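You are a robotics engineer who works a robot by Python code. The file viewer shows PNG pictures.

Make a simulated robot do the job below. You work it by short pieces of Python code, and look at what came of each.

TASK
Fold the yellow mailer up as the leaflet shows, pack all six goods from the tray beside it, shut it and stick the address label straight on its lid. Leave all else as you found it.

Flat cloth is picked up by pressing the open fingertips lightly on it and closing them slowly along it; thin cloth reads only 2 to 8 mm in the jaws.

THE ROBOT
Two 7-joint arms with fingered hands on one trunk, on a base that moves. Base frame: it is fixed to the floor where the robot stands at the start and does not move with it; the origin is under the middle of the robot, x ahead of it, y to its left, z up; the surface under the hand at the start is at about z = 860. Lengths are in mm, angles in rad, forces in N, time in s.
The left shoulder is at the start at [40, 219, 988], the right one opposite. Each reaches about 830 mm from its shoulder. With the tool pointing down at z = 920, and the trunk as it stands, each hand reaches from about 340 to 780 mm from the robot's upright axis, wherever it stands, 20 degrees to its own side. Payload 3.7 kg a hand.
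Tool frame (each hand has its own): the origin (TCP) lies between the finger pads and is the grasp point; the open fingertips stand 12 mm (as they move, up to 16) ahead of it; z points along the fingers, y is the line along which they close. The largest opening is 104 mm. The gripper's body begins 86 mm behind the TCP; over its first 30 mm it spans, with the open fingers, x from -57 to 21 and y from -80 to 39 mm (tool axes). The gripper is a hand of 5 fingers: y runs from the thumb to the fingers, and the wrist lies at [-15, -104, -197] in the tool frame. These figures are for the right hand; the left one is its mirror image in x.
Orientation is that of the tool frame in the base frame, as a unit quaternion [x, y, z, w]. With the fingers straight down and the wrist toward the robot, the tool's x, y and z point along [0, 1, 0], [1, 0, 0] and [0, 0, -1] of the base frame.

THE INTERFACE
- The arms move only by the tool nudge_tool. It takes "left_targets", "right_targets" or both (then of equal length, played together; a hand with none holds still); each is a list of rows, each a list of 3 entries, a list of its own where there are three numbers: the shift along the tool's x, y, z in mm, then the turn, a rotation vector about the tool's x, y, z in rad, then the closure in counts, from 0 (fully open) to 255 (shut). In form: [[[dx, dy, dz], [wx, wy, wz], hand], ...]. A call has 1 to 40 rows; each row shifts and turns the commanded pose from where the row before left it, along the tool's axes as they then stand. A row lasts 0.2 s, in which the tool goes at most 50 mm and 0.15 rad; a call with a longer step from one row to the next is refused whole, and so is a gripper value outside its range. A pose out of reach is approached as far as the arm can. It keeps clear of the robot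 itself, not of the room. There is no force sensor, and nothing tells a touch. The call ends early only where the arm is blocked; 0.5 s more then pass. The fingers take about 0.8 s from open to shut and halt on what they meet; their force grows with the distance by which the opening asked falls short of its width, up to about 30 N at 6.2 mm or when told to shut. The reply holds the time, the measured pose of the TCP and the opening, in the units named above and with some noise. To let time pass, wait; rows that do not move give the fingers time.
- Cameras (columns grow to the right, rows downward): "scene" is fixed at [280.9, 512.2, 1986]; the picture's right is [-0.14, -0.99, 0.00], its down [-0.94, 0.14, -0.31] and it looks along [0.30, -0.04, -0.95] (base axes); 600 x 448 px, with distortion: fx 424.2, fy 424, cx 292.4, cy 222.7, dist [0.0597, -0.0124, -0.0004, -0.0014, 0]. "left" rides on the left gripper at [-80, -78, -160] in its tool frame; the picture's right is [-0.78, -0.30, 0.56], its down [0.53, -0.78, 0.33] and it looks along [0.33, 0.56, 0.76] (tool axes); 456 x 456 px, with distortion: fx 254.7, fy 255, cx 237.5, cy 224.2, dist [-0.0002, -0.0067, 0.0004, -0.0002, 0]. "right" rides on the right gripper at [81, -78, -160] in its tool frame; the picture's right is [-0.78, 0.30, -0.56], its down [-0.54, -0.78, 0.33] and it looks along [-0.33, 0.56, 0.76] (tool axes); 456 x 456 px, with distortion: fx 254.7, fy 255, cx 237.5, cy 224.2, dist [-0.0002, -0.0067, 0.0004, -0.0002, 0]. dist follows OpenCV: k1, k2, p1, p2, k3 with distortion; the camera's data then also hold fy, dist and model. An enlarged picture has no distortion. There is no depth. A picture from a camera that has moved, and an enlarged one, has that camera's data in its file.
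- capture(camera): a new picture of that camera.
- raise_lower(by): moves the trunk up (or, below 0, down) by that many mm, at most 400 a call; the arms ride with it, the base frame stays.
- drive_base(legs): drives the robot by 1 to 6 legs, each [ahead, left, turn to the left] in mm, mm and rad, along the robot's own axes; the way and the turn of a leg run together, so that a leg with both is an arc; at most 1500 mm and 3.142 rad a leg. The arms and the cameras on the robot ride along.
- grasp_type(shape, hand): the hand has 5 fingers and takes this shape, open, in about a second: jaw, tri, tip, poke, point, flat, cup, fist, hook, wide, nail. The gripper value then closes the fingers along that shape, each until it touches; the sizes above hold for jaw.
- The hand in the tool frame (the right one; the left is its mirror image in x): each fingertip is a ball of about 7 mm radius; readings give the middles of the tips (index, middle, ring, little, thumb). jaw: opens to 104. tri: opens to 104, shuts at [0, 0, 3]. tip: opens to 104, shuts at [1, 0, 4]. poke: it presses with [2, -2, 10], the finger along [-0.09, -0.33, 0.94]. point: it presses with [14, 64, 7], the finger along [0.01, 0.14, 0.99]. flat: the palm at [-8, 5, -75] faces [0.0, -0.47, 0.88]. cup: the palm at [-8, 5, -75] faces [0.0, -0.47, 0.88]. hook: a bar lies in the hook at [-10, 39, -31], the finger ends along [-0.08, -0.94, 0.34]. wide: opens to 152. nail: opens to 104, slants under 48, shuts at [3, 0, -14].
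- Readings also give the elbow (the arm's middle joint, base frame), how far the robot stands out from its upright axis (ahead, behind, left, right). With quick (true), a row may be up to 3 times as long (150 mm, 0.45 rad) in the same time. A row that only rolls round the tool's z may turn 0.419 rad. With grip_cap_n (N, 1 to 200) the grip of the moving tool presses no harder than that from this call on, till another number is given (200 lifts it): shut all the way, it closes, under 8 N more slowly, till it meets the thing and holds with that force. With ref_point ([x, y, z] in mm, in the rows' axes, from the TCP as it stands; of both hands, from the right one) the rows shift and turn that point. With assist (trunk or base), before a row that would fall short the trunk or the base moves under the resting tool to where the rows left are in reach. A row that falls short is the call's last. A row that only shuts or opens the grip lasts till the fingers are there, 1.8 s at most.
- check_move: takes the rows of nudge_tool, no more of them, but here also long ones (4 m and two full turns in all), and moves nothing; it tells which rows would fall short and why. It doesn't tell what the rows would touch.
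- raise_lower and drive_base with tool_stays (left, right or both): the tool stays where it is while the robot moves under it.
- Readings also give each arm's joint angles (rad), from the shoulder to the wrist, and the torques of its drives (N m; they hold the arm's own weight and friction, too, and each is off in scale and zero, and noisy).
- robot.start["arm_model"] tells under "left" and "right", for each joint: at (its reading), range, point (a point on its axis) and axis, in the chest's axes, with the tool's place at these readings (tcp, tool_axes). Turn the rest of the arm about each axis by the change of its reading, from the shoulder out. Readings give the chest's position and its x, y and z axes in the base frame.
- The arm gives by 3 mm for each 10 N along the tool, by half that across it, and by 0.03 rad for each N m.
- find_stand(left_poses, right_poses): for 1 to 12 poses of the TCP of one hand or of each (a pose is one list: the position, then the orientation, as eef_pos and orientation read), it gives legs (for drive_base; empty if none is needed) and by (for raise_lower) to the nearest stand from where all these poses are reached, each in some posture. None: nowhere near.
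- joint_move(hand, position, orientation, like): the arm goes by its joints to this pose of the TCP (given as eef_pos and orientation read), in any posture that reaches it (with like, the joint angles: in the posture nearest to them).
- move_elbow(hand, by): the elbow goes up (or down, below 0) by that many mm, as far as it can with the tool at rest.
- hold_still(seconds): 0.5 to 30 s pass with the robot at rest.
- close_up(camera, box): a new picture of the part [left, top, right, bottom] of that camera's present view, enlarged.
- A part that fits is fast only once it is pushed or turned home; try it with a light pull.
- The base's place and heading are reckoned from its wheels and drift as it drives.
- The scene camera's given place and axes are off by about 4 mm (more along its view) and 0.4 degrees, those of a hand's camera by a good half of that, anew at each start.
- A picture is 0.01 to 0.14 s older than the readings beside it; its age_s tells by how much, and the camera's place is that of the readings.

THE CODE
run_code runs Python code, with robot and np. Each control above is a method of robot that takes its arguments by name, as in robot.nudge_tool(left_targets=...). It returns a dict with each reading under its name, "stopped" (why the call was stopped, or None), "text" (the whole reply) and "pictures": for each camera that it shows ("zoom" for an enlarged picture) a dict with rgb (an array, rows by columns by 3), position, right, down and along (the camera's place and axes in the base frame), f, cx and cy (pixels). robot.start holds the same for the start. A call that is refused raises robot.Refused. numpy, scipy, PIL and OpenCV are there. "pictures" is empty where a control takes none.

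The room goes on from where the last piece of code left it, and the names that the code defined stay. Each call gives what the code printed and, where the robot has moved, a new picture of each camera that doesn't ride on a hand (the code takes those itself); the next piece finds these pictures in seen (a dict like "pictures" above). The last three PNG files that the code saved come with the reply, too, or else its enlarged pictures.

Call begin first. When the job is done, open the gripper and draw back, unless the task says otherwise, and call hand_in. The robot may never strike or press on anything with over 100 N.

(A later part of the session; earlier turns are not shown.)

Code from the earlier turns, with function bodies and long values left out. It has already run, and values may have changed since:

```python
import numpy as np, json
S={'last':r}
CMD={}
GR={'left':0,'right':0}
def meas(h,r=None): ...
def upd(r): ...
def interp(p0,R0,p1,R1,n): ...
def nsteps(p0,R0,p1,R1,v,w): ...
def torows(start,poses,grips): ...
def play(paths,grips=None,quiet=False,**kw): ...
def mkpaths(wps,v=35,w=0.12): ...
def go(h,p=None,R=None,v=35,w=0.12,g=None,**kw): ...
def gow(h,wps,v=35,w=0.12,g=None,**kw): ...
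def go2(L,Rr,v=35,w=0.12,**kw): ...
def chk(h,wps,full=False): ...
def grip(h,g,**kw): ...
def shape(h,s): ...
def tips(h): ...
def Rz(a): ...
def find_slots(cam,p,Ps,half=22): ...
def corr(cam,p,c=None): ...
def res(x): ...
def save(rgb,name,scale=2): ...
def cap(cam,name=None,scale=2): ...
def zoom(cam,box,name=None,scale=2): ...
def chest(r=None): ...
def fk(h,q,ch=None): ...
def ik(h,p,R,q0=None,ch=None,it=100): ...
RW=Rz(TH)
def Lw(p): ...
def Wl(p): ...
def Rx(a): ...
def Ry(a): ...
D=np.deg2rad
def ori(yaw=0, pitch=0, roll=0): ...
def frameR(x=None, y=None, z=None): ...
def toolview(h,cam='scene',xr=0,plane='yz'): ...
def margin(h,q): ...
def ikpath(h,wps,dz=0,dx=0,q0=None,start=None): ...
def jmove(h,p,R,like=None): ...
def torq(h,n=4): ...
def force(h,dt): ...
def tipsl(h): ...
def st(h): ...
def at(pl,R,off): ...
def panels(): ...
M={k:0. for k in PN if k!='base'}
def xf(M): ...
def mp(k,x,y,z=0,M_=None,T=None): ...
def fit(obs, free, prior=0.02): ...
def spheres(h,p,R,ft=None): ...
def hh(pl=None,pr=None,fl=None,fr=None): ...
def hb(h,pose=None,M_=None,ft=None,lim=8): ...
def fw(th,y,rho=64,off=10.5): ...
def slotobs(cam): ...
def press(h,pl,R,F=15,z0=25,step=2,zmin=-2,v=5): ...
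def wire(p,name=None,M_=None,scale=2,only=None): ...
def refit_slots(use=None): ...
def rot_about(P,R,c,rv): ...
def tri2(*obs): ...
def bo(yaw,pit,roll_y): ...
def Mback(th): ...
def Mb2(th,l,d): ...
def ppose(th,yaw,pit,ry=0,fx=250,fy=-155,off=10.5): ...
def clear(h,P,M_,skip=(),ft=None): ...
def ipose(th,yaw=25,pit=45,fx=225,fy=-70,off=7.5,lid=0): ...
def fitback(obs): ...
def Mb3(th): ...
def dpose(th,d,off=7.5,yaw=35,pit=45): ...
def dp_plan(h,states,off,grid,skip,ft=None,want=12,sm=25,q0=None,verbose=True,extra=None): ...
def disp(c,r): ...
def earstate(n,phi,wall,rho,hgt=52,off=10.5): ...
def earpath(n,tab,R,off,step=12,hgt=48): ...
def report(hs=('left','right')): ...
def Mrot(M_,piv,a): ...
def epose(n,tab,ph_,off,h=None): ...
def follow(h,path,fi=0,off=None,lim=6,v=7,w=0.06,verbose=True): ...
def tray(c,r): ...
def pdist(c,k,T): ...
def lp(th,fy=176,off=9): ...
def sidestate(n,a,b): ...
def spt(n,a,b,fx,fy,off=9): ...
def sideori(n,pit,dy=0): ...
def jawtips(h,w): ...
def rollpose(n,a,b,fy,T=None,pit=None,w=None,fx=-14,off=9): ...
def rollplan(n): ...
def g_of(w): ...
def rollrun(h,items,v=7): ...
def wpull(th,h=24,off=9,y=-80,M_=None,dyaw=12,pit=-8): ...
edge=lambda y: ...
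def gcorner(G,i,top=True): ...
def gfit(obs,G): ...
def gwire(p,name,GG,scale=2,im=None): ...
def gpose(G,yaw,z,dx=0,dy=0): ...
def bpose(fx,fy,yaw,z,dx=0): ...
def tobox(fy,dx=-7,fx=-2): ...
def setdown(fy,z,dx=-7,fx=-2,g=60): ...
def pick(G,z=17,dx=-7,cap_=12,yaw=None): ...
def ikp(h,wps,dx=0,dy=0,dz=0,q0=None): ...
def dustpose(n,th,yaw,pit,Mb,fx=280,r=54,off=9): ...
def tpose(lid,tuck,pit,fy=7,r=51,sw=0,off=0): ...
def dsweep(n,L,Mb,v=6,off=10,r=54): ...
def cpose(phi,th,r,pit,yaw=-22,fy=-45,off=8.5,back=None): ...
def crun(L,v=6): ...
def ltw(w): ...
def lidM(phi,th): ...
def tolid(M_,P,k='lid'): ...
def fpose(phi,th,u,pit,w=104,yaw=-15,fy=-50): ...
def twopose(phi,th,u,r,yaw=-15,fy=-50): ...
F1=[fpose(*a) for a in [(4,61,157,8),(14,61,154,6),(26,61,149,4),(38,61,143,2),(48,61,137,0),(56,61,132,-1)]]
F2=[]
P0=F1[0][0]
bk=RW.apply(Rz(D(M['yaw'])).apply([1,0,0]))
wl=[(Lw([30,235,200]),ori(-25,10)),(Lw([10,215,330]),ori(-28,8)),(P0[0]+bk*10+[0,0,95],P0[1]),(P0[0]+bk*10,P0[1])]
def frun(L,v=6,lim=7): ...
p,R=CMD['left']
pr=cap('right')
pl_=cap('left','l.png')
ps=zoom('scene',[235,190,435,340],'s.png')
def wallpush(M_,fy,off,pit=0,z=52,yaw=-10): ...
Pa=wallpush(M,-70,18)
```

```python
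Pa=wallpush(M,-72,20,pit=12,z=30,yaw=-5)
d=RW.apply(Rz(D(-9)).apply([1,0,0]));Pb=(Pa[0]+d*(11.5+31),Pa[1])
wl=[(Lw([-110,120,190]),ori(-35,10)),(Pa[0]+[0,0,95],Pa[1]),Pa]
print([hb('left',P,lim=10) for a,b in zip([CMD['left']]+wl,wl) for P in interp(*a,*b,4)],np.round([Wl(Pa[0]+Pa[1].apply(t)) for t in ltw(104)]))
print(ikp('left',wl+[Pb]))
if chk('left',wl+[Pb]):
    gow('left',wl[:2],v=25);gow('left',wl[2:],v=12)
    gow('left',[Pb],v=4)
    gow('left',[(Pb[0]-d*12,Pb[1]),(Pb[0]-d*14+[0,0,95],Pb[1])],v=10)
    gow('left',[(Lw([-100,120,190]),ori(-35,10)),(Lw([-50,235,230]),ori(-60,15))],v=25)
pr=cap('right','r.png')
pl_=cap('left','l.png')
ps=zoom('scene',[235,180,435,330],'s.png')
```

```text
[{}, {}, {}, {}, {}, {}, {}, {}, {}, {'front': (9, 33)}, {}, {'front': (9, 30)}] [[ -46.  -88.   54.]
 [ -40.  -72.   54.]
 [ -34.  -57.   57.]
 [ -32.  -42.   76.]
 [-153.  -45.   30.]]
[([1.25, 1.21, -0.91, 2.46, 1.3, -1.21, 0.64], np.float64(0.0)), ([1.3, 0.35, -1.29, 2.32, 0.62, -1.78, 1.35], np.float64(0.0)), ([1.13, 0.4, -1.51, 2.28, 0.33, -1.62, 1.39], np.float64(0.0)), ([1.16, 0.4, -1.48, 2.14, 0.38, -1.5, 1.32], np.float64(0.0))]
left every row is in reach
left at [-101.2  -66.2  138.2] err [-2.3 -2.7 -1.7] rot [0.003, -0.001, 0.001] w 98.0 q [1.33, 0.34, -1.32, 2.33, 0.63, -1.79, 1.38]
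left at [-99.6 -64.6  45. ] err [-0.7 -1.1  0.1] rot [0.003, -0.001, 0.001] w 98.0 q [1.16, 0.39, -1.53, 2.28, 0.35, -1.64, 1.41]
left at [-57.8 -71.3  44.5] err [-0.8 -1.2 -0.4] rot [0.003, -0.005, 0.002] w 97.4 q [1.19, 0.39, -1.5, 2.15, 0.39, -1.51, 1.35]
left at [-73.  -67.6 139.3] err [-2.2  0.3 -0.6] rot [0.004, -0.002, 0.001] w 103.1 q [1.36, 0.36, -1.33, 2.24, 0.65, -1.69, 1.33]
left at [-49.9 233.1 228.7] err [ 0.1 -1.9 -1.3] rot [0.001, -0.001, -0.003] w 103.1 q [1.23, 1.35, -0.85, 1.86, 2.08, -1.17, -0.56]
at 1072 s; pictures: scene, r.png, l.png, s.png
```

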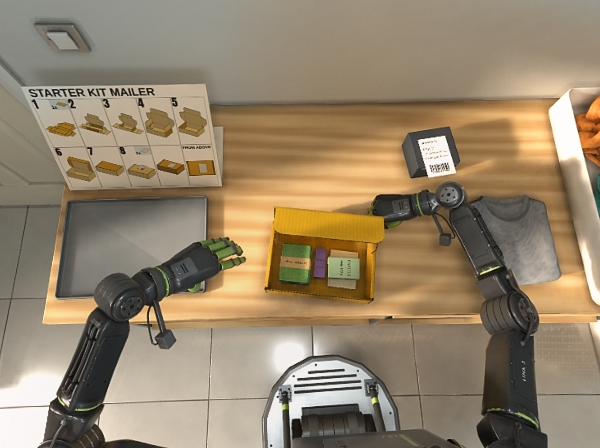

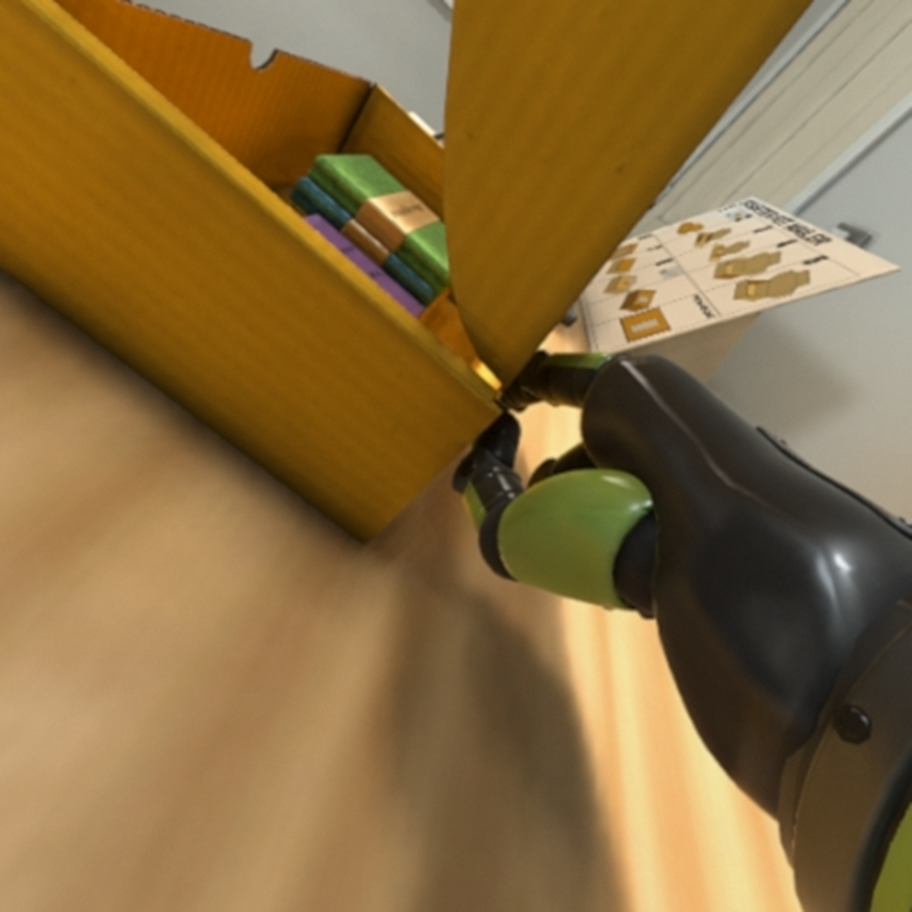

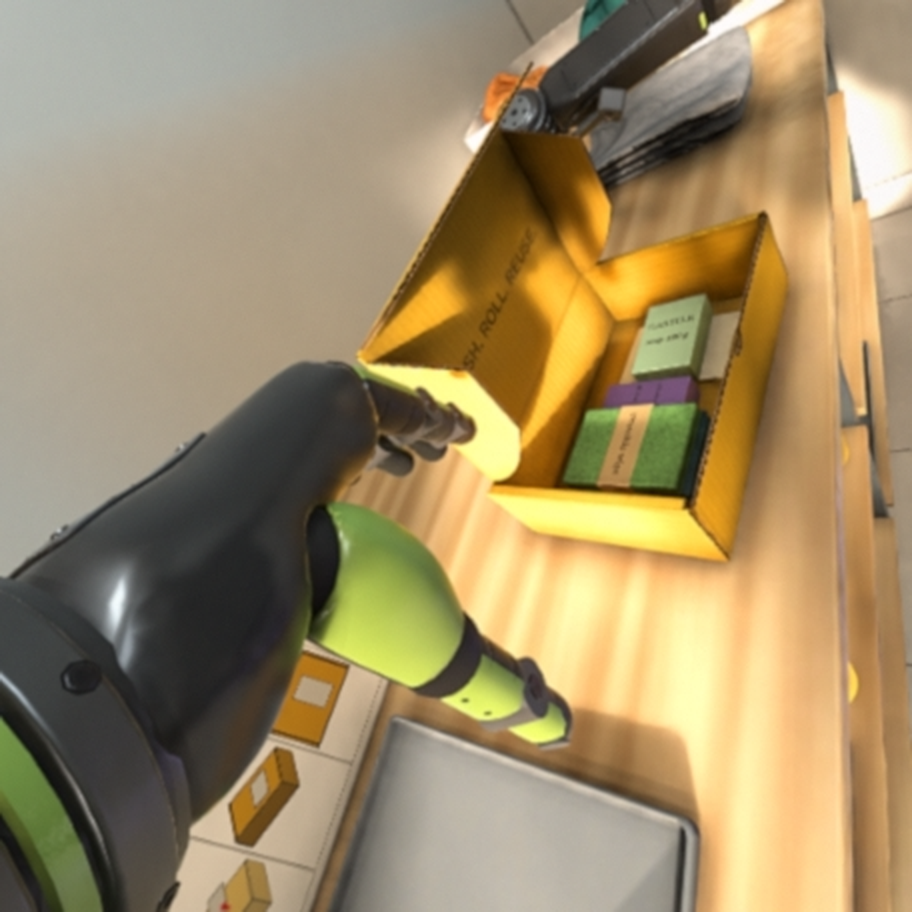

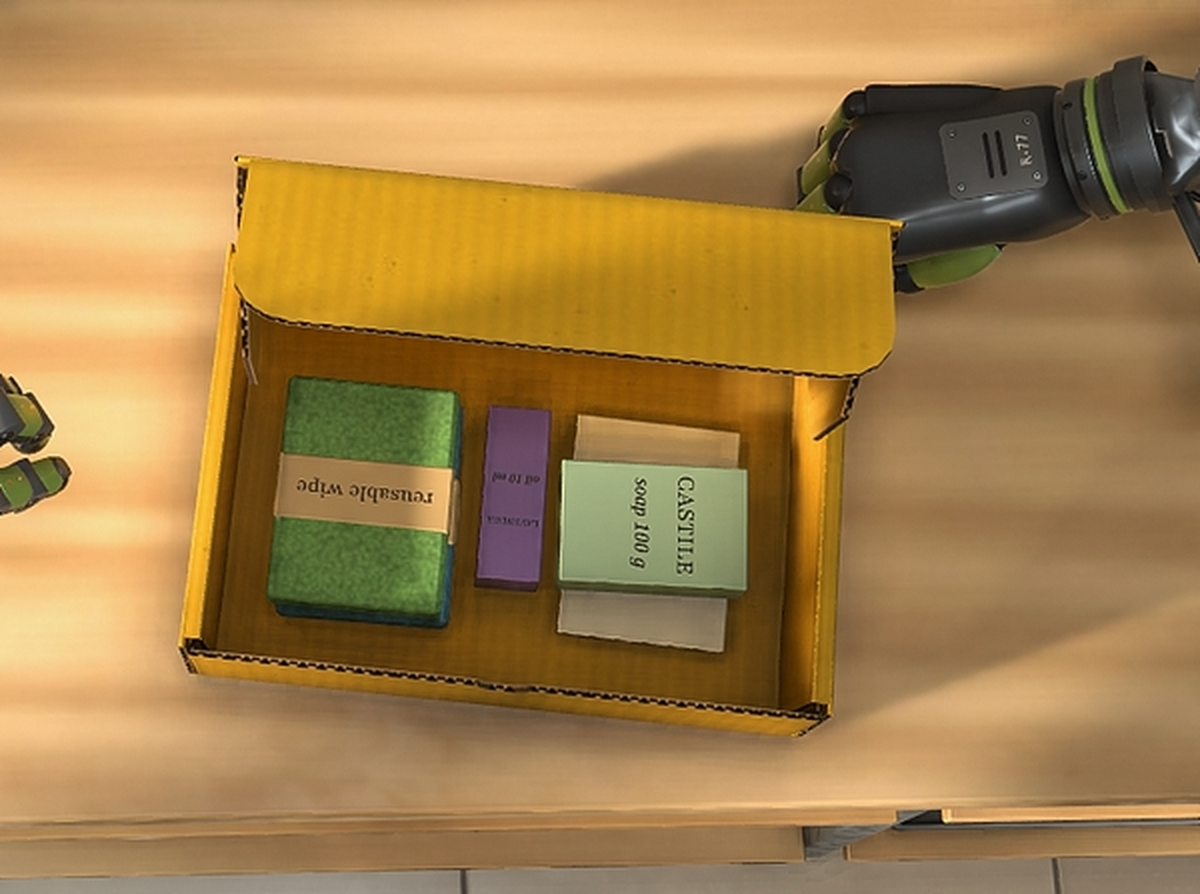

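```python
M.update(x=-6,y=0,yaw=-9,front=92)
fit([(ps,188,652,'front',-164.5,131),(ps,828,716,'front',-164.5,-131),(ps,190,674,'base',-89.5,132,-1.3),(ps,798,737,'base',-89.5,-132,-1.3),(ps,236,159,'lid',335.5,123.5),(ps,904,224,'lid',335.5,-123.5),(ps,285,321,'tuck',409,97),(ps,845,377,'tuck',409,-97),(ps,231,247,'sideL',87.5,212.6),
     (pl_,726,560,'base',-89.5,135,-1.3),(pl_,359,357,'lid',335.5,123.5),(pl_,468,372,'dustL',305,192.5),(pl_,583,138,'dustR',305,-192.5),(pl_,615,321,'base',86.5,-126,1.5),(pr,368,542,'base',89.5,-135,-1.3),(pr,265,68,'front',-155,0),(pr,505,392,'back',166.5,-123.5)],['x','y','yaw','lid','tuck','front','back'],prior=0.03)
wire(ps,'s.png');wire(pr,'r.png')
print(tolid(M,[Lw(t) for t in tipsl('right')],'back'))
def kpose(phi,th,r,pit,w=104,yaw=-8,fy=-50,off=8.5):
    M_=lidM(phi,th);R=bo(yaw,pit,0);t=ltw(w)
    p,_=at(mp('tuck',335.5+r,fy,-off,M_=M_),R,t[1]);return (p,R),w,M_
ph0=M['back']-90+M['lid']
K1=[kpose(*a) for a in [(ph0,59,22,20),(ph0+3,72,22,20),(ph0+10,76,22,22),(25,75,21,24),(35,73,20,26),(45,70,19,28),(54,68,18,30)]]
for P,w,M_ in K1: print(round(M_['lid']),Wl(P[0]),hb('left',P,M_,ltw(w),lim=12),hh(P,None,ltw(w),None),np.round(tolid(M_,P[0]+P[1].apply(ltw(w)[:3]),'tuck')[:,[0,2]],0).tolist())
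print(ikp('left',[f[0] for f in K1]))
```

```text
{'x': -0.5, 'y': -1.3, 'yaw': -9.5, 'lid': 7.6, 'tuck': 58.2, 'front': 89.5, 'back': 90.0} res [2.  3.1 2.9 3.2 1.3 1.7 0.6 2.1 1.9 3.3 1.4 1.4 2.  2.3 4.1 5.  2.1]
[[ 137.3  -71.4   -3.4]
 [ 163.7 -151.8  -43.2]
 [ 166.9 -152.8  -58.8]
 [ 171.4 -153.2  -71. ]
 [ 149.7 -110.8   -6.6]]
8 [-18.  -52.1 247. ] {'tuck': (-1, 17)} (157, 17, 6) [[360.0, -8.0], [357.0, -8.0], [357.0, -13.0]]
11 [-30.4 -50.  240.3] {'tuck': (-1, 17)} (157, 17, 6) [[360.0, -8.0], [357.0, -9.0], [356.0, -12.0]]
18 [-51.3 -46.6 229.1] {'tuck': (-1, 21)} (160, 17, 6) [[360.0, -9.0], [357.0, -8.0], [355.0, -12.0]]
25 [-70.4 -43.5 216.9] {'tuck': (0, 21)} (165, 17, 6) [[359.0, -9.0], [356.0, -9.0], [354.0, -12.0]]
35 [-94.3 -39.6 197.4] {'tuck': (-1, 21)} (172, 17, 6) [[358.0, -9.0], [355.0, -8.0], [353.0, -11.0]]
45 [-114.9  -36.2  174.4] {'lid': (11, 25), 'tuck': (0, 21)} (178, 17, 15) [[357.0, -9.0], [354.0, -9.0], [352.0, -11.0]]
54 [-130.   -33.8  150.3] {'lid': (10, 25), 'tuck': (-1, 21)} (180, 17, 15) [[356.0, -10.0], [353.0, -8.0], [350.0, -11.0]]
[([1.56, 0.42, -1.21, 2.12, 0.78, -1.61, 1.23], np.float64(0.0)), ([1.55, 0.43, -1.21, 2.17, 0.77, -1.64, 1.26], np.float64(0.001)), ([1.53, 0.44, -1.24, 2.27, 0.71, -1.68, 1.33], np.float64(0.0)), ([1.51, 0.45, -1.27, 2.37, 0.64, -1.72, 1.39], np.float64(0.0)), ([1.47, 0.45, -1.34, 2.48, 0.54, -1.79, 1.47], np.float64(0.0)), ([1.24, 0.35, -1.28, 2.48, 0.33, -1.91, 1.32], np.float64(0.067)), ([0.9, 0.25, -1.19, 2.48, -0.03, -1.94, 1.04], np.float64(0.113))]
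at 1072 s; pictures: s.png, r.png
```

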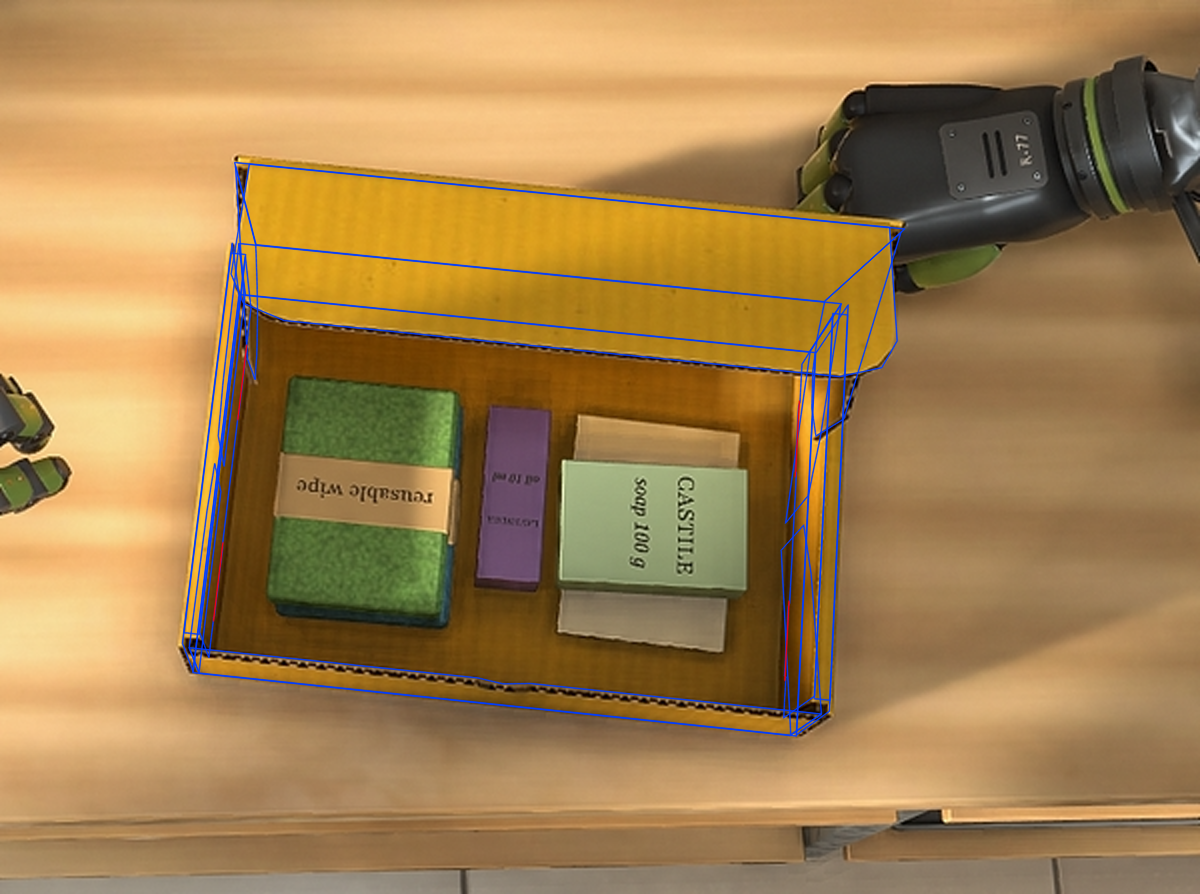

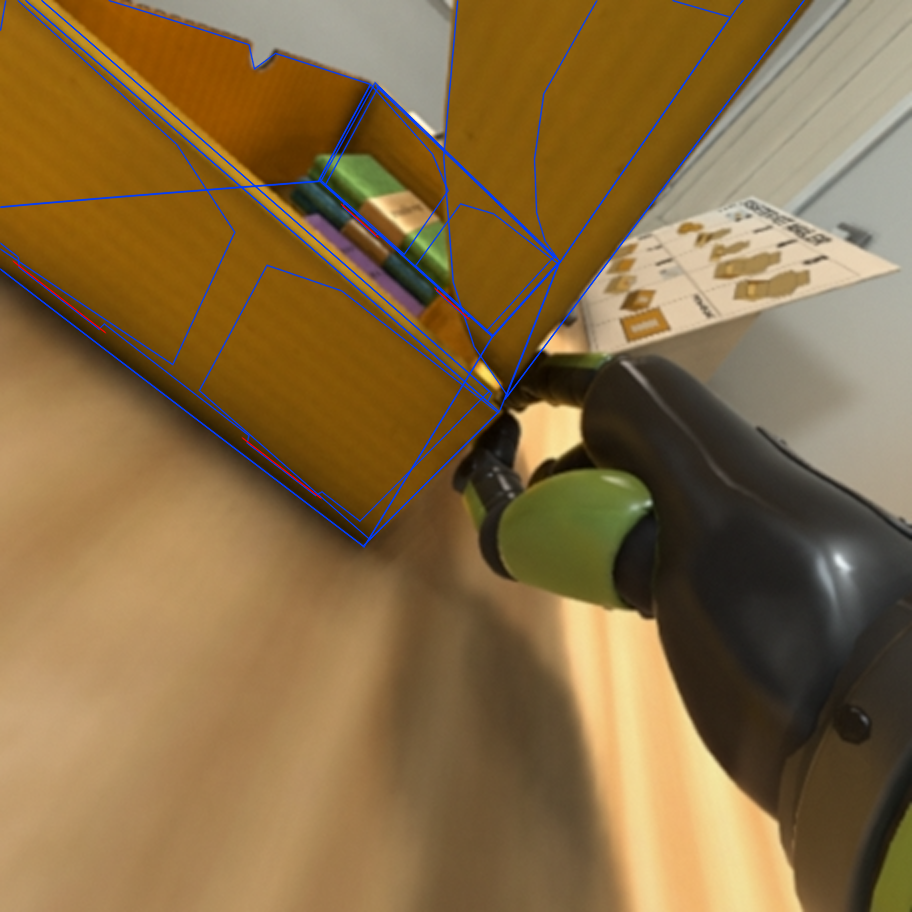

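```python
K1=[kpose(*a,w=64) for a in [(ph0,58,14,14),(ph0+4,66,14,14),(ph0+11,68,14,13),(27,68,14,12),(36,67,13,10),(44,66,12,8),(51,64,11,6)]]
for P,w,M_ in K1: print(round(M_['lid']),Wl(P[0]),hb('left',P,M_,ltw(w),lim=12),hh(P,None,ltw(w),None),np.round(tolid(M_,P[0]+P[1].apply(ltw(w)),'tuck')[:,[0,2]],0).tolist())
print([x[0][3] for x in ikp('left',[f[0] for f in K1])],ikp('left',[f[0] for f in K1])[-1])
K2=[fpose(*a,yaw=-8) for a in [(52,60,166,2,90),(53,60,150,-1,104),(55,60,132,-2,104)]]
for P,w,M_ in K2: print(round(M_['lid']),Wl(P[0]),hb('left',P,M_,ltw(w),lim=12))
print(ikp('left',[f[0] for f in K1+K2])[-3:])
```

```text
8 [  6.6 -58.7 254.8] {'lid': (8, 21), 'tuck': (-1, 17)} (152, 17, 6) [[352.0, -8.0], [349.0, -9.0], [349.0, -13.0], [355.0, -25.0], [412.0, 40.0]]
12 [ -7.4 -56.4 250.6] {'lid': (8, 21), 'tuck': (-1, 17)} (153, 17, 6) [[352.0, -8.0], [349.0, -8.0], [348.0, -13.0], [351.0, -26.0], [420.0, 26.0]]
19 [-28.8 -52.8 243.9] {'lid': (8, 21), 'tuck': (-1, 17)} (158, 17, 6) [[352.0, -8.0], [349.0, -8.0], [347.0, -12.0], [348.0, -26.0], [425.0, 13.0]]
27 [-52.5 -48.8 232.9] {'lid': (8, 21), 'tuck': (-1, 21)} (164, 17, 6) [[352.0, -9.0], [349.0, -8.0], [347.0, -12.0], [345.0, -26.0], [428.0, 0.0]]
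36 [-74.9 -45.  218.6] {'lid': (7, 25), 'tuck': (0, 21)} (170, 17, 6) [[351.0, -9.0], [348.0, -9.0], [345.0, -11.0], [341.0, -25.0], [427.0, -13.0]]
44 [-92.4 -42.1 203.3] {'lid': (6, 25), 'tuck': (0, 21)} (174, 17, 14) [[350.0, -9.0], [347.0, -9.0], [344.0, -11.0], [338.0, -24.0], [424.0, -25.0]]
51 [-105.5  -39.9  188.6] {'lid': (5, 25), 'tuck': (-1, 21)} (176, 17, 15) [[349.0, -9.0], [346.0, -8.0], [342.0, -11.0], [335.0, -22.0], [421.0, -35.0]]
[1.93, 1.99, 2.06, 2.14, 2.21, 2.26, 2.29] ([1.55, 0.41, -1.24, 2.29, 1.0, -1.77, 1.41], np.float64(0.0))
52 [-97.9 -39.3 191.5] {'lid': (-1, 17), 'tuck': (1, 17)}
53 [-93.8 -39.  182.5] {'lid': (-1, 17), 'tuck': (11, 17)}
55 [-82.5 -41.  169.1] {'lid': (0, 17)}
[([1.55, 0.4, -1.22, 2.21, 1.07, -1.76, 1.35], np.float64(0.0)), ([1.54, 0.4, -1.23, 2.16, 1.1, -1.74, 1.32], np.float64(0.0)), ([1.51, 0.4, -1.25, 2.12, 1.07, -1.71, 1.29], np.float64(0.0))]
at 1072 s; pictures: none, as the robot has not moved
```

```python
K1=[kpose(*a,w=74) for a in [(ph0,58,15,14),(ph0+4,67,15,14),(ph0+11,69,15,13),(27,68,14,12),(36,67,13,10),(44,66,12,8),(51,64,11,6)]]
P0=K1[0][0]
wl=[(Lw([-40,150,320]),ori(-40,12)),(P0[0]+RW.apply([-8,0,55]),P0[1]),(P0[0]+[0,0,8],P0[1])]
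print([hb('left',P,None,ltw(74),lim=10) for a,b in zip([CMD['left']]+wl,wl) for P in interp(*a,*b,4)])
if chk('left',wl+[f[0] for f in K1+K2]):
    gow('left',wl[:2],v=25,g=g_of(74));gow('left',wl[2:],v=12)
    t0=torq('left',2)
    M_=frun(K1[:4],v=5,lim=8) or K1[3][2]
    print('F',force('left',torq('left',2)-t0))
    pr=cap('right');wire(pr,'r.png',M_)
    pl_=cap('left');wire(pl_,'l.png',M_)
    ps=zoom('scene',[235,175,435,325]);wire(ps,'s.png',M_)
```

```text
[{}, {}, {}, {}, {}, {}, {}, {}, {}, {}, {}, {'tuck': (6, 17)}]
left every row is in reach
left at [ -9.1 -58.8 307.1] err [-2.2 -1.7 -1.9] rot [0.005, 0.001, 0.001] w 75.6 q [1.8, 0.37, -1.22, 1.9, 1.09, -1.59, 1.15]
left at [ -2.2 -56.7 259.6] err [-3.3  0.4 -2.4] rot [0.002, 0.001, 0.0] w 75.6 q [1.72, 0.4, -1.29, 1.96, 0.99, -1.53, 1.2]
8 58 lag [-2.  -1.5  0.5] w 75.7 74 idx [350.7 -68.5  12.5] thumb [422.8 -50.5  46.9]
12 67 lag [-0.9 -1.2  0.3] w 74.9 74 idx [349.2 -68.   13.7] thumb [432.3 -50.1  29.3]
19 69 lag [-1.5 -1.8  1.7] w 75.2 74 idx [351.2 -68.8  14.2] thumb [438.1 -50.8  13.6]
27 68 lag [-2.5 -0.5  1.2] w 74.6 74 idx [351.4 -67.6  14. ] thumb [440.7 -49.6   0.9]
F [ 2.   0.1 -7.2]
at 1084 s; pictures: scene, r.png, l.png, s.png
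```

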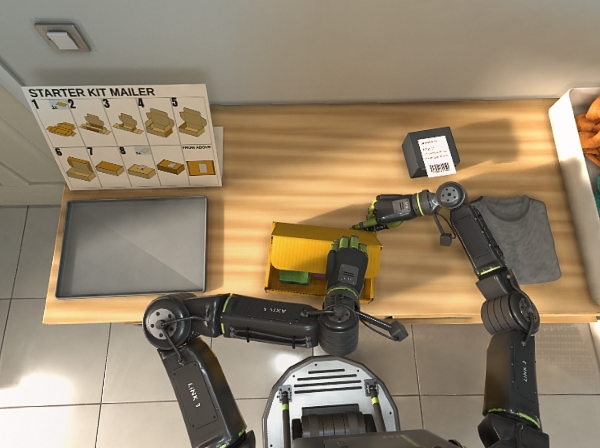

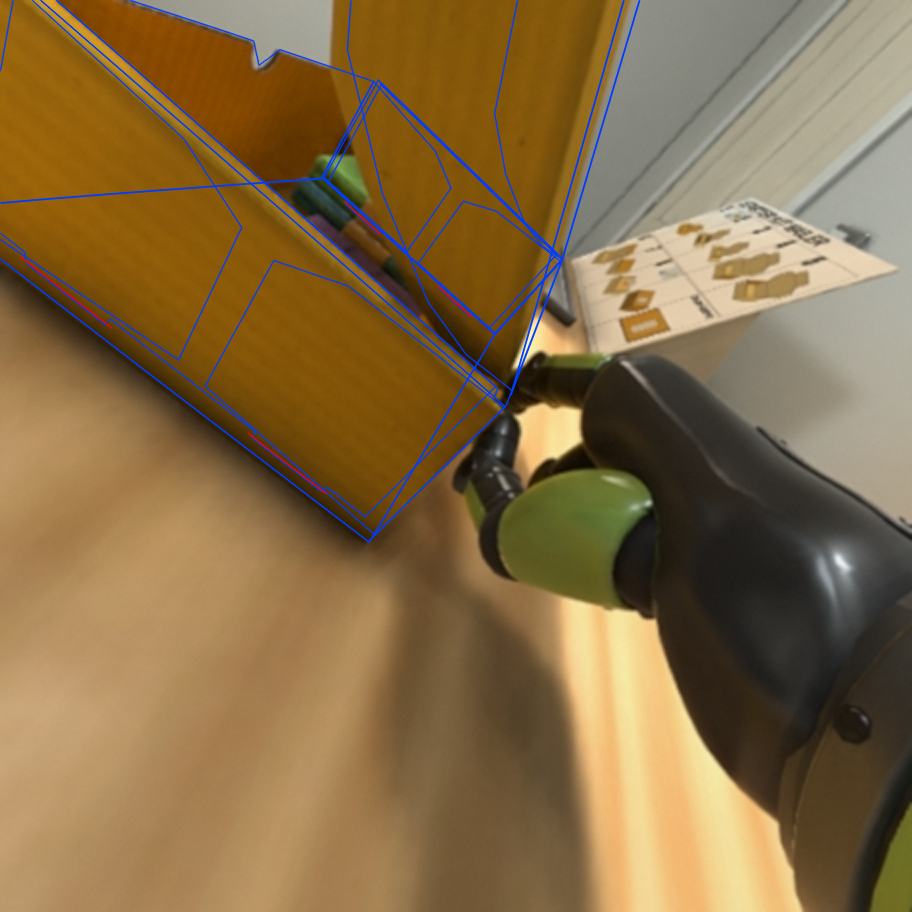

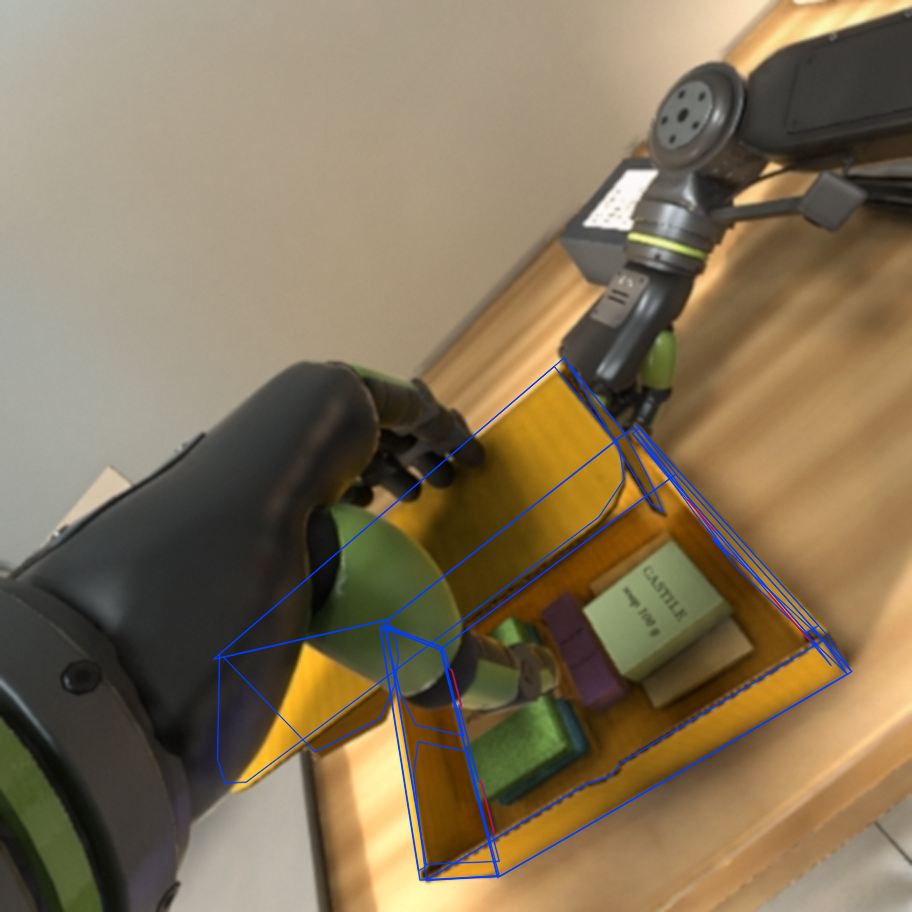

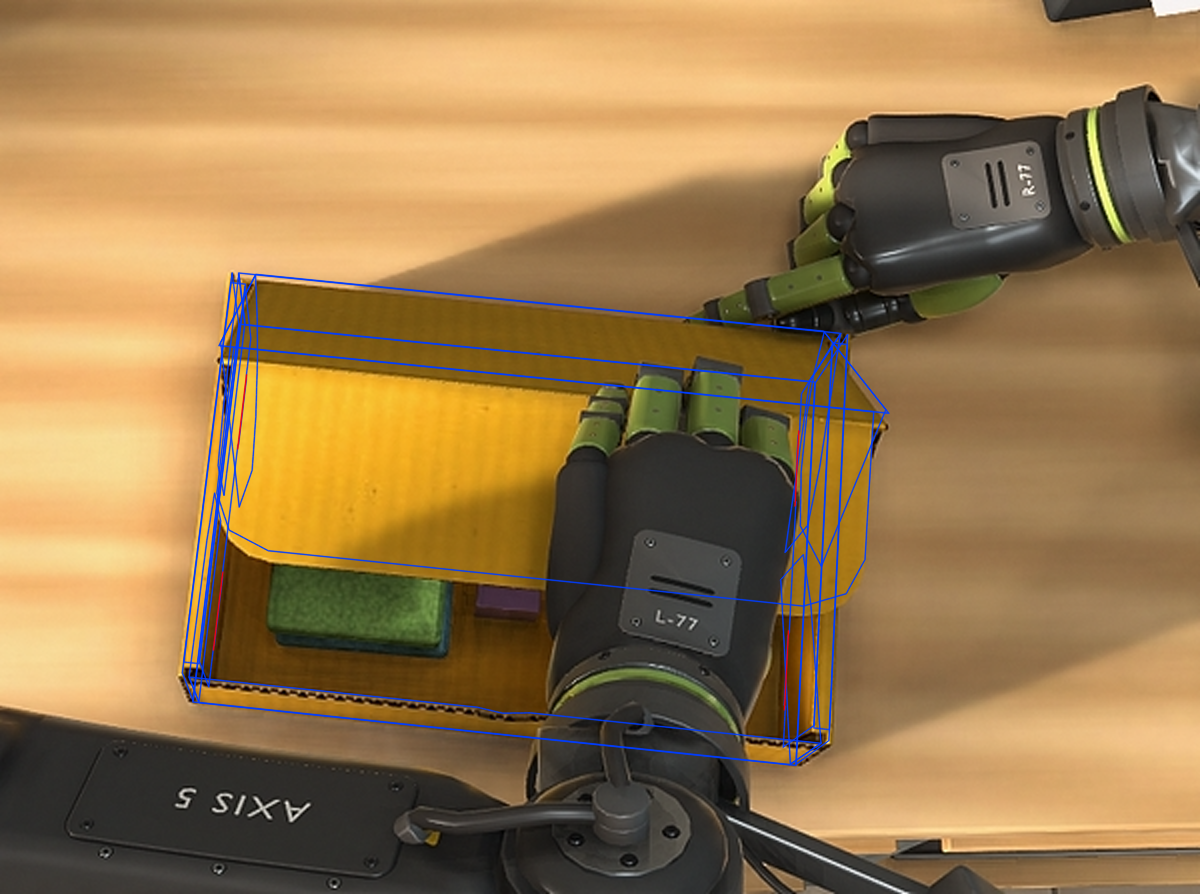

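```python
M_=frun(K1[4:],v=5,lim=8) or K1[-1][2]
print('F',force('left',torq('left',2)-t0))
pr=cap('right');wire(pr,'r.png',M_)
pl_=cap('left');wire(pl_,'l.png',M_)
ps=zoom('scene',[235,175,435,325]);wire(ps,'s.png',M_)
```

```text
36 67 lag [-2.3 -1.2  0.6] w 74.9 74 idx [351.1 -68.5  12.5] thumb [439.7 -50.  -14.5]
44 66 lag [-1.9 -1.   0.8] w 74.8 74 idx [351.3 -68.   10.4] thumb [436.4 -49.9 -28.5]
51 64 lag [-2.5 -1.8 -0.2] w 74.9 74 idx [351.  -68.7   9.9] thumb [433.1 -50.9 -38.7]
F [ 4.8  1.  -7.6]
at 1090 s; pictures: scene, r.png, l.png, s.png
```

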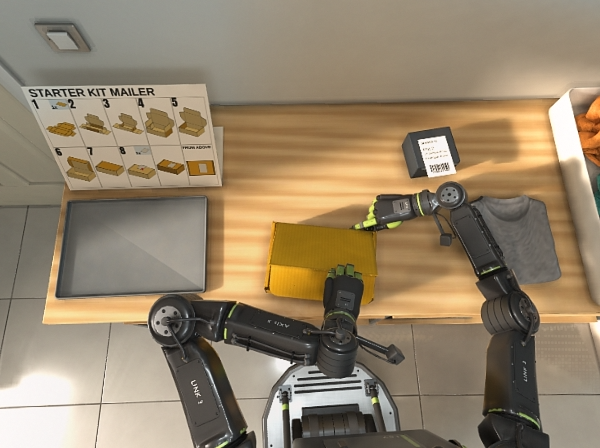

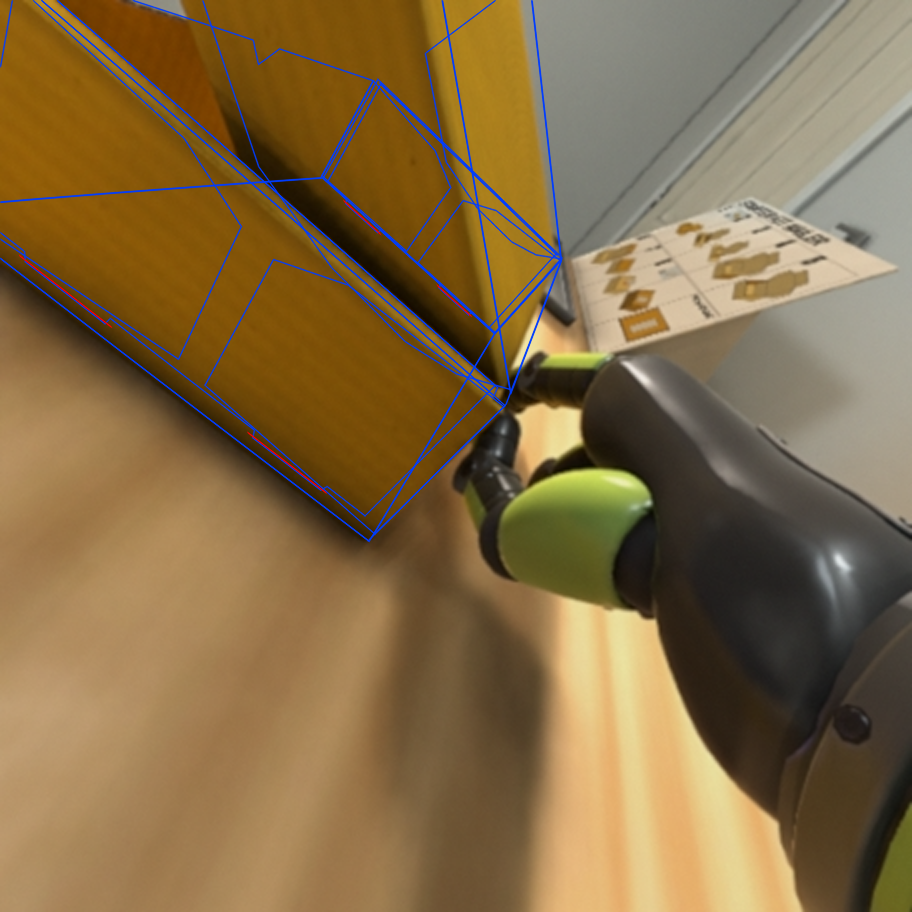

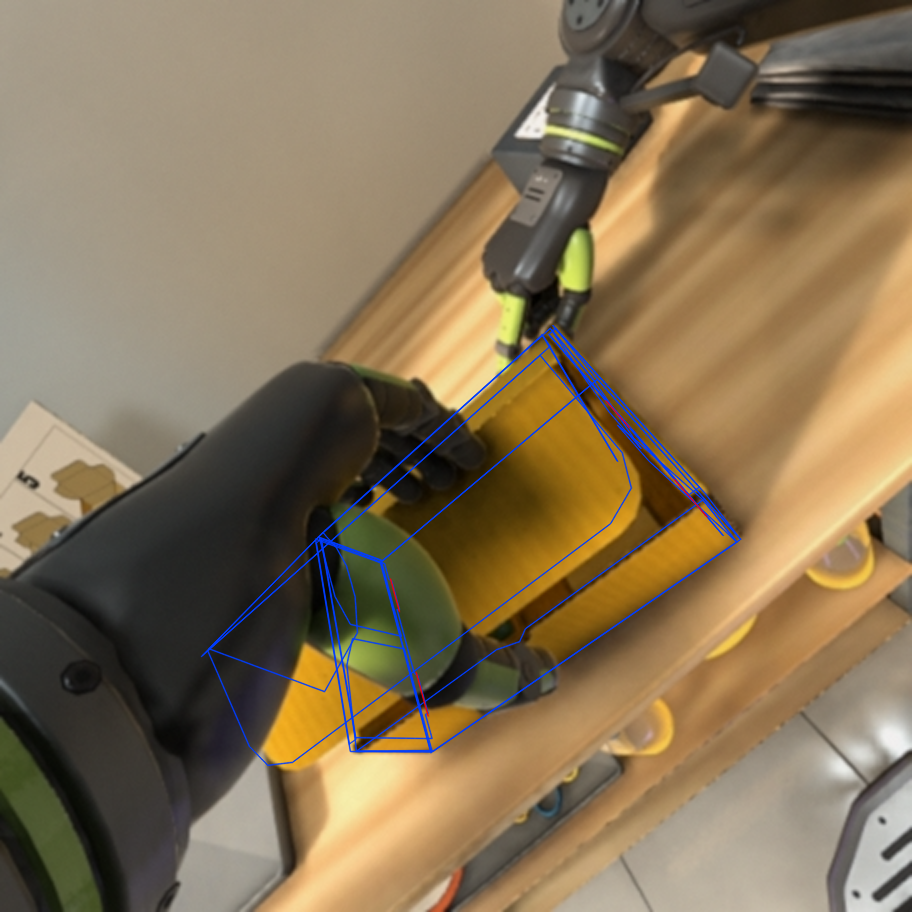

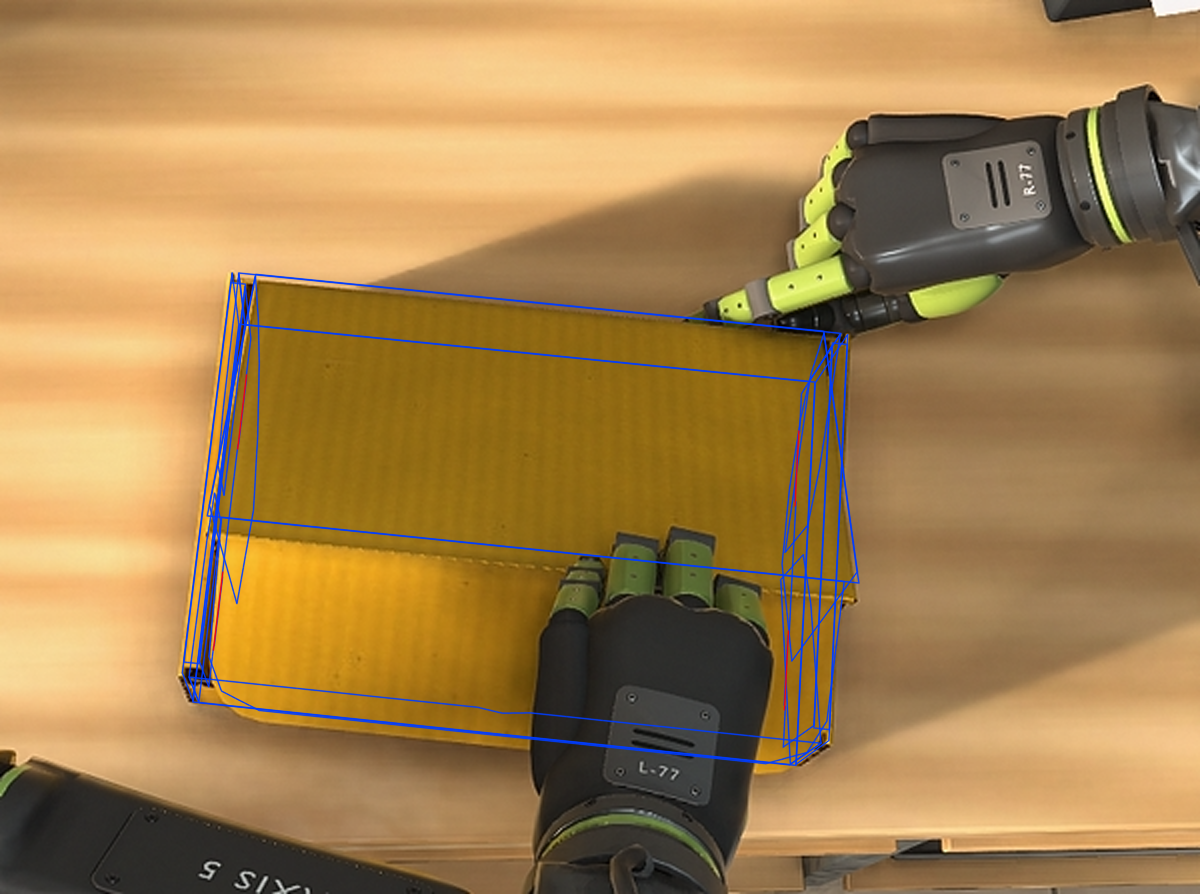

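```python
M['back']=90.8
K2=[fpose(*a,yaw=-8) for a in [(53,60,169,4,84),(54,60,152,1,100),(55,60,133,-1,104)]]
M_=frun(K2,v=4,lim=8) or K2[-1][2]
pr=cap('right');wire(pr,'r.png',M_)
pl_=cap('left');wire(pl_,'l.png',M_)
ps=zoom('scene',[235,175,435,325]);wire(ps,'s.png',M_)
st('left')
```

```text
52 60 lag [-3.2  0.9  1.4] w 83.6 84 idx [341.  -66.4  -7. ] thumb [423.8 -46.9 -40.3]
53 60 lag [-1.9 -0.3 -1.9] w 95.7 100 idx [321.7 -67.8  -6.6] thumb [427.1 -45.6 -35.2]
54 60 lag [-2.2 -0.8 -1.2] w 99.1 104 idx [307.9 -65.4  -1.6] thumb [417.9 -45.9 -27.9]
left tcp [-86.7 -41.5 167.5] cmd [-84.4 -40.6 168.7] rot [-0.004, -0.003, 0.003] w 99.1 tips [[-39, -61, 162], [-28, -49, 163], [-21, -34, 167], [-22, -18, 184], [-144, -24, 167]]
at 1094 s; pictures: scene, r.png, l.png, s.png
```

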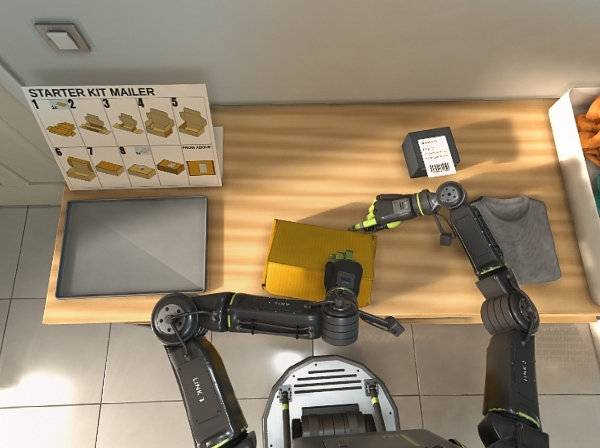

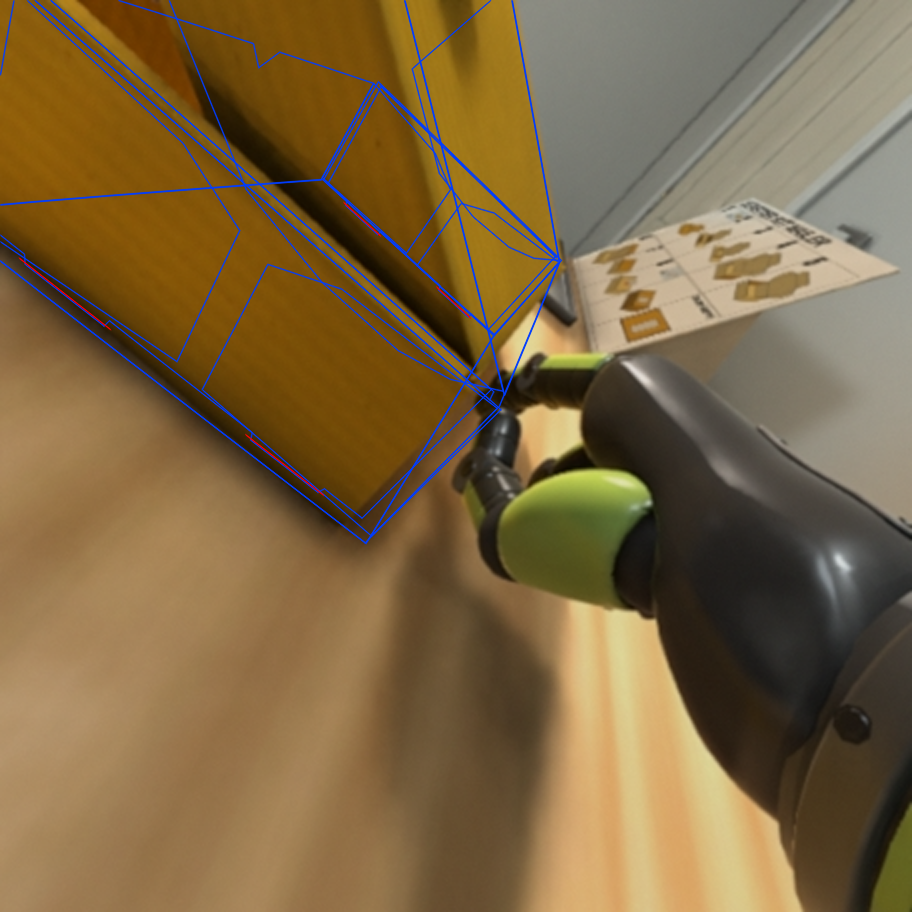

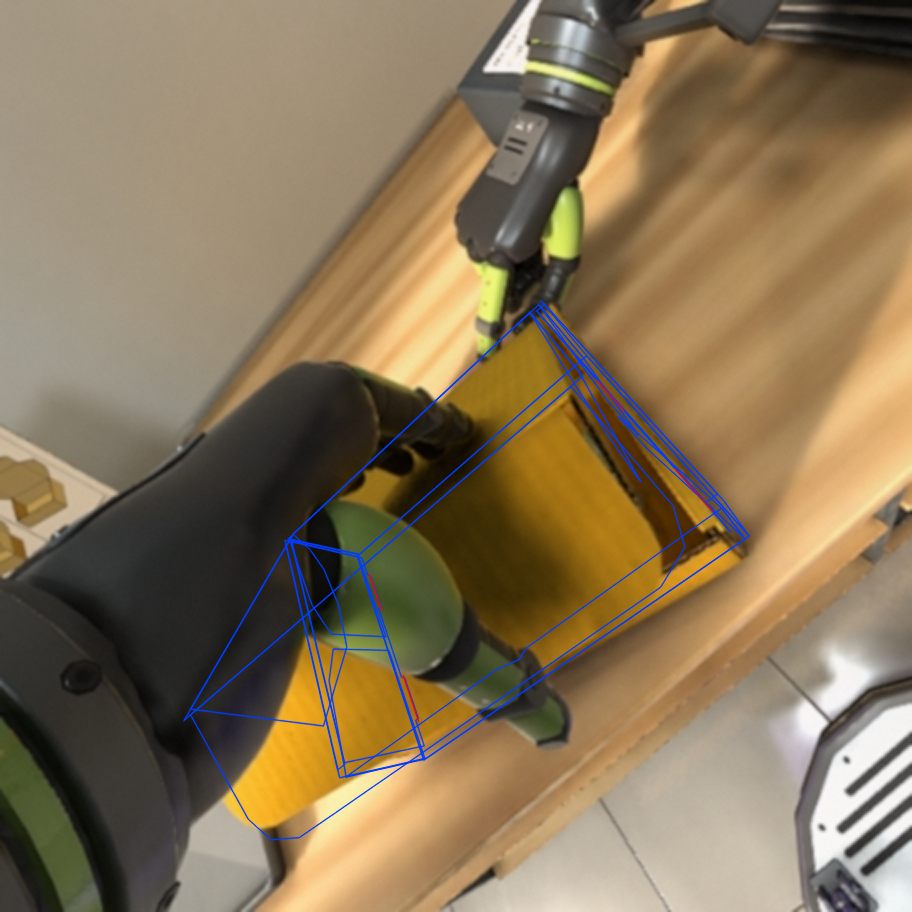

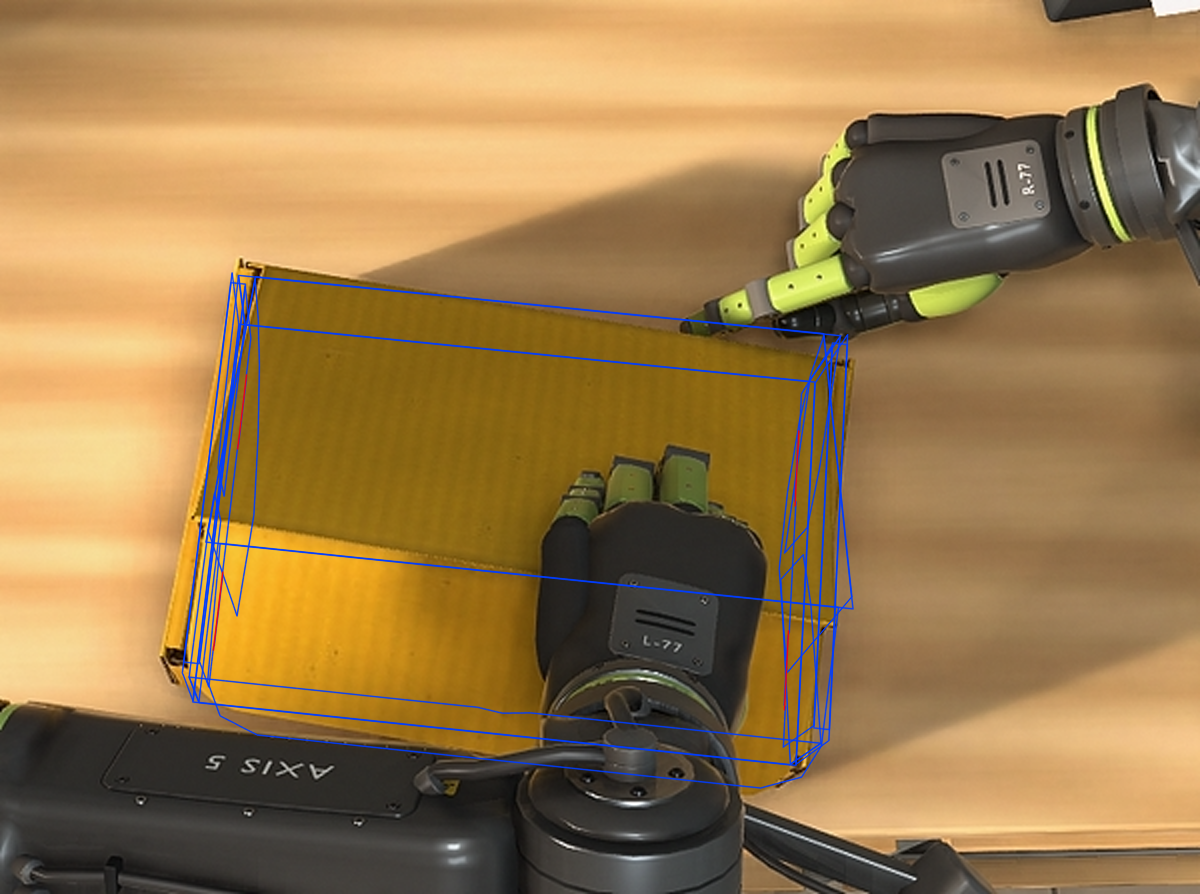

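```python
M.update(lid=55,tuck=59,yaw=-13)
fit([(ps,240,260,'sideL',87.5,212.6),(ps,852,361,'sideR',87.5,-212.6),(ps,198,518,'lid',335.5,123.5),(ps,836,623,'lid',335.5,-123.5),(ps,163,654,'sideL',-87.5,212.6),(ps,177,684,'base',-89.5,132,-1.3),
     (pl_,571,399,'lid',335.5,-123.5),(pl_,720,533,'front',-164.5,-131),(pl_,558,305,'sideR',87.5,-212.6),(pl_,638,618,'tuck',409,-97),(pl_,262,826,'tuck',409,97),(pr,345,527,'base',89.5,-135,-1.3),(pr,475,371,'back',166.5,-123.5)],['x','y','yaw','lid','tuck','front','back'],prior=0.05)
print(np.round(tolid(M,[Lw(t) for t in tipsl('left')]),1).tolist(),np.round(tolid(M,[Lw(t) for t in tipsl('right')],'back'),1).tolist())
Bk=at(mp('back',137,-25,-7.5),bo(97.5,22,0),np.array([14.2,64.1,-0.5]))
bk=RW.apply(Rz(D(M['yaw'])).apply([1,0,0]))
print(Wl(Bk[0]),hb('right',Bk),hh(None,Bk),ikp('right',[Bk]))
wire(ps,'s.png');wire(pl_,'l.png')
```

```text
{'x': -2.4, 'y': 1.9, 'yaw': -13.6, 'lid': 51.1, 'tuck': 61.4, 'front': 91.6, 'back': 91.4} res [1.  0.4 3.4 0.5 0.5 1.7 1.7 1.4 3.3 0.4 3.2 4.1 0.8]
[[301.4, -69.9, -0.3], [295.8, -55.5, -5.6], [295.6, -39.2, -10.4], [310.0, -24.1, -21.2], [392.5, -58.2, 63.5]] [[137.7, -69.5, -12.9], [163.1, -145.9, -59.1], [165.9, -145.7, -74.7], [170.2, -145.2, -87.0], [149.9, -107.7, -19.2]]
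[  91.2 -104.9   26. ] {'back': (-2, 17), 'lid': (7, 15)} (118, 21, 6) [([1.08, 0.47, -1.03, 1.05, 1.99, -1.11, -1.23], np.float64(0.001))]
at 1094 s; pictures: s.png, l.png
```

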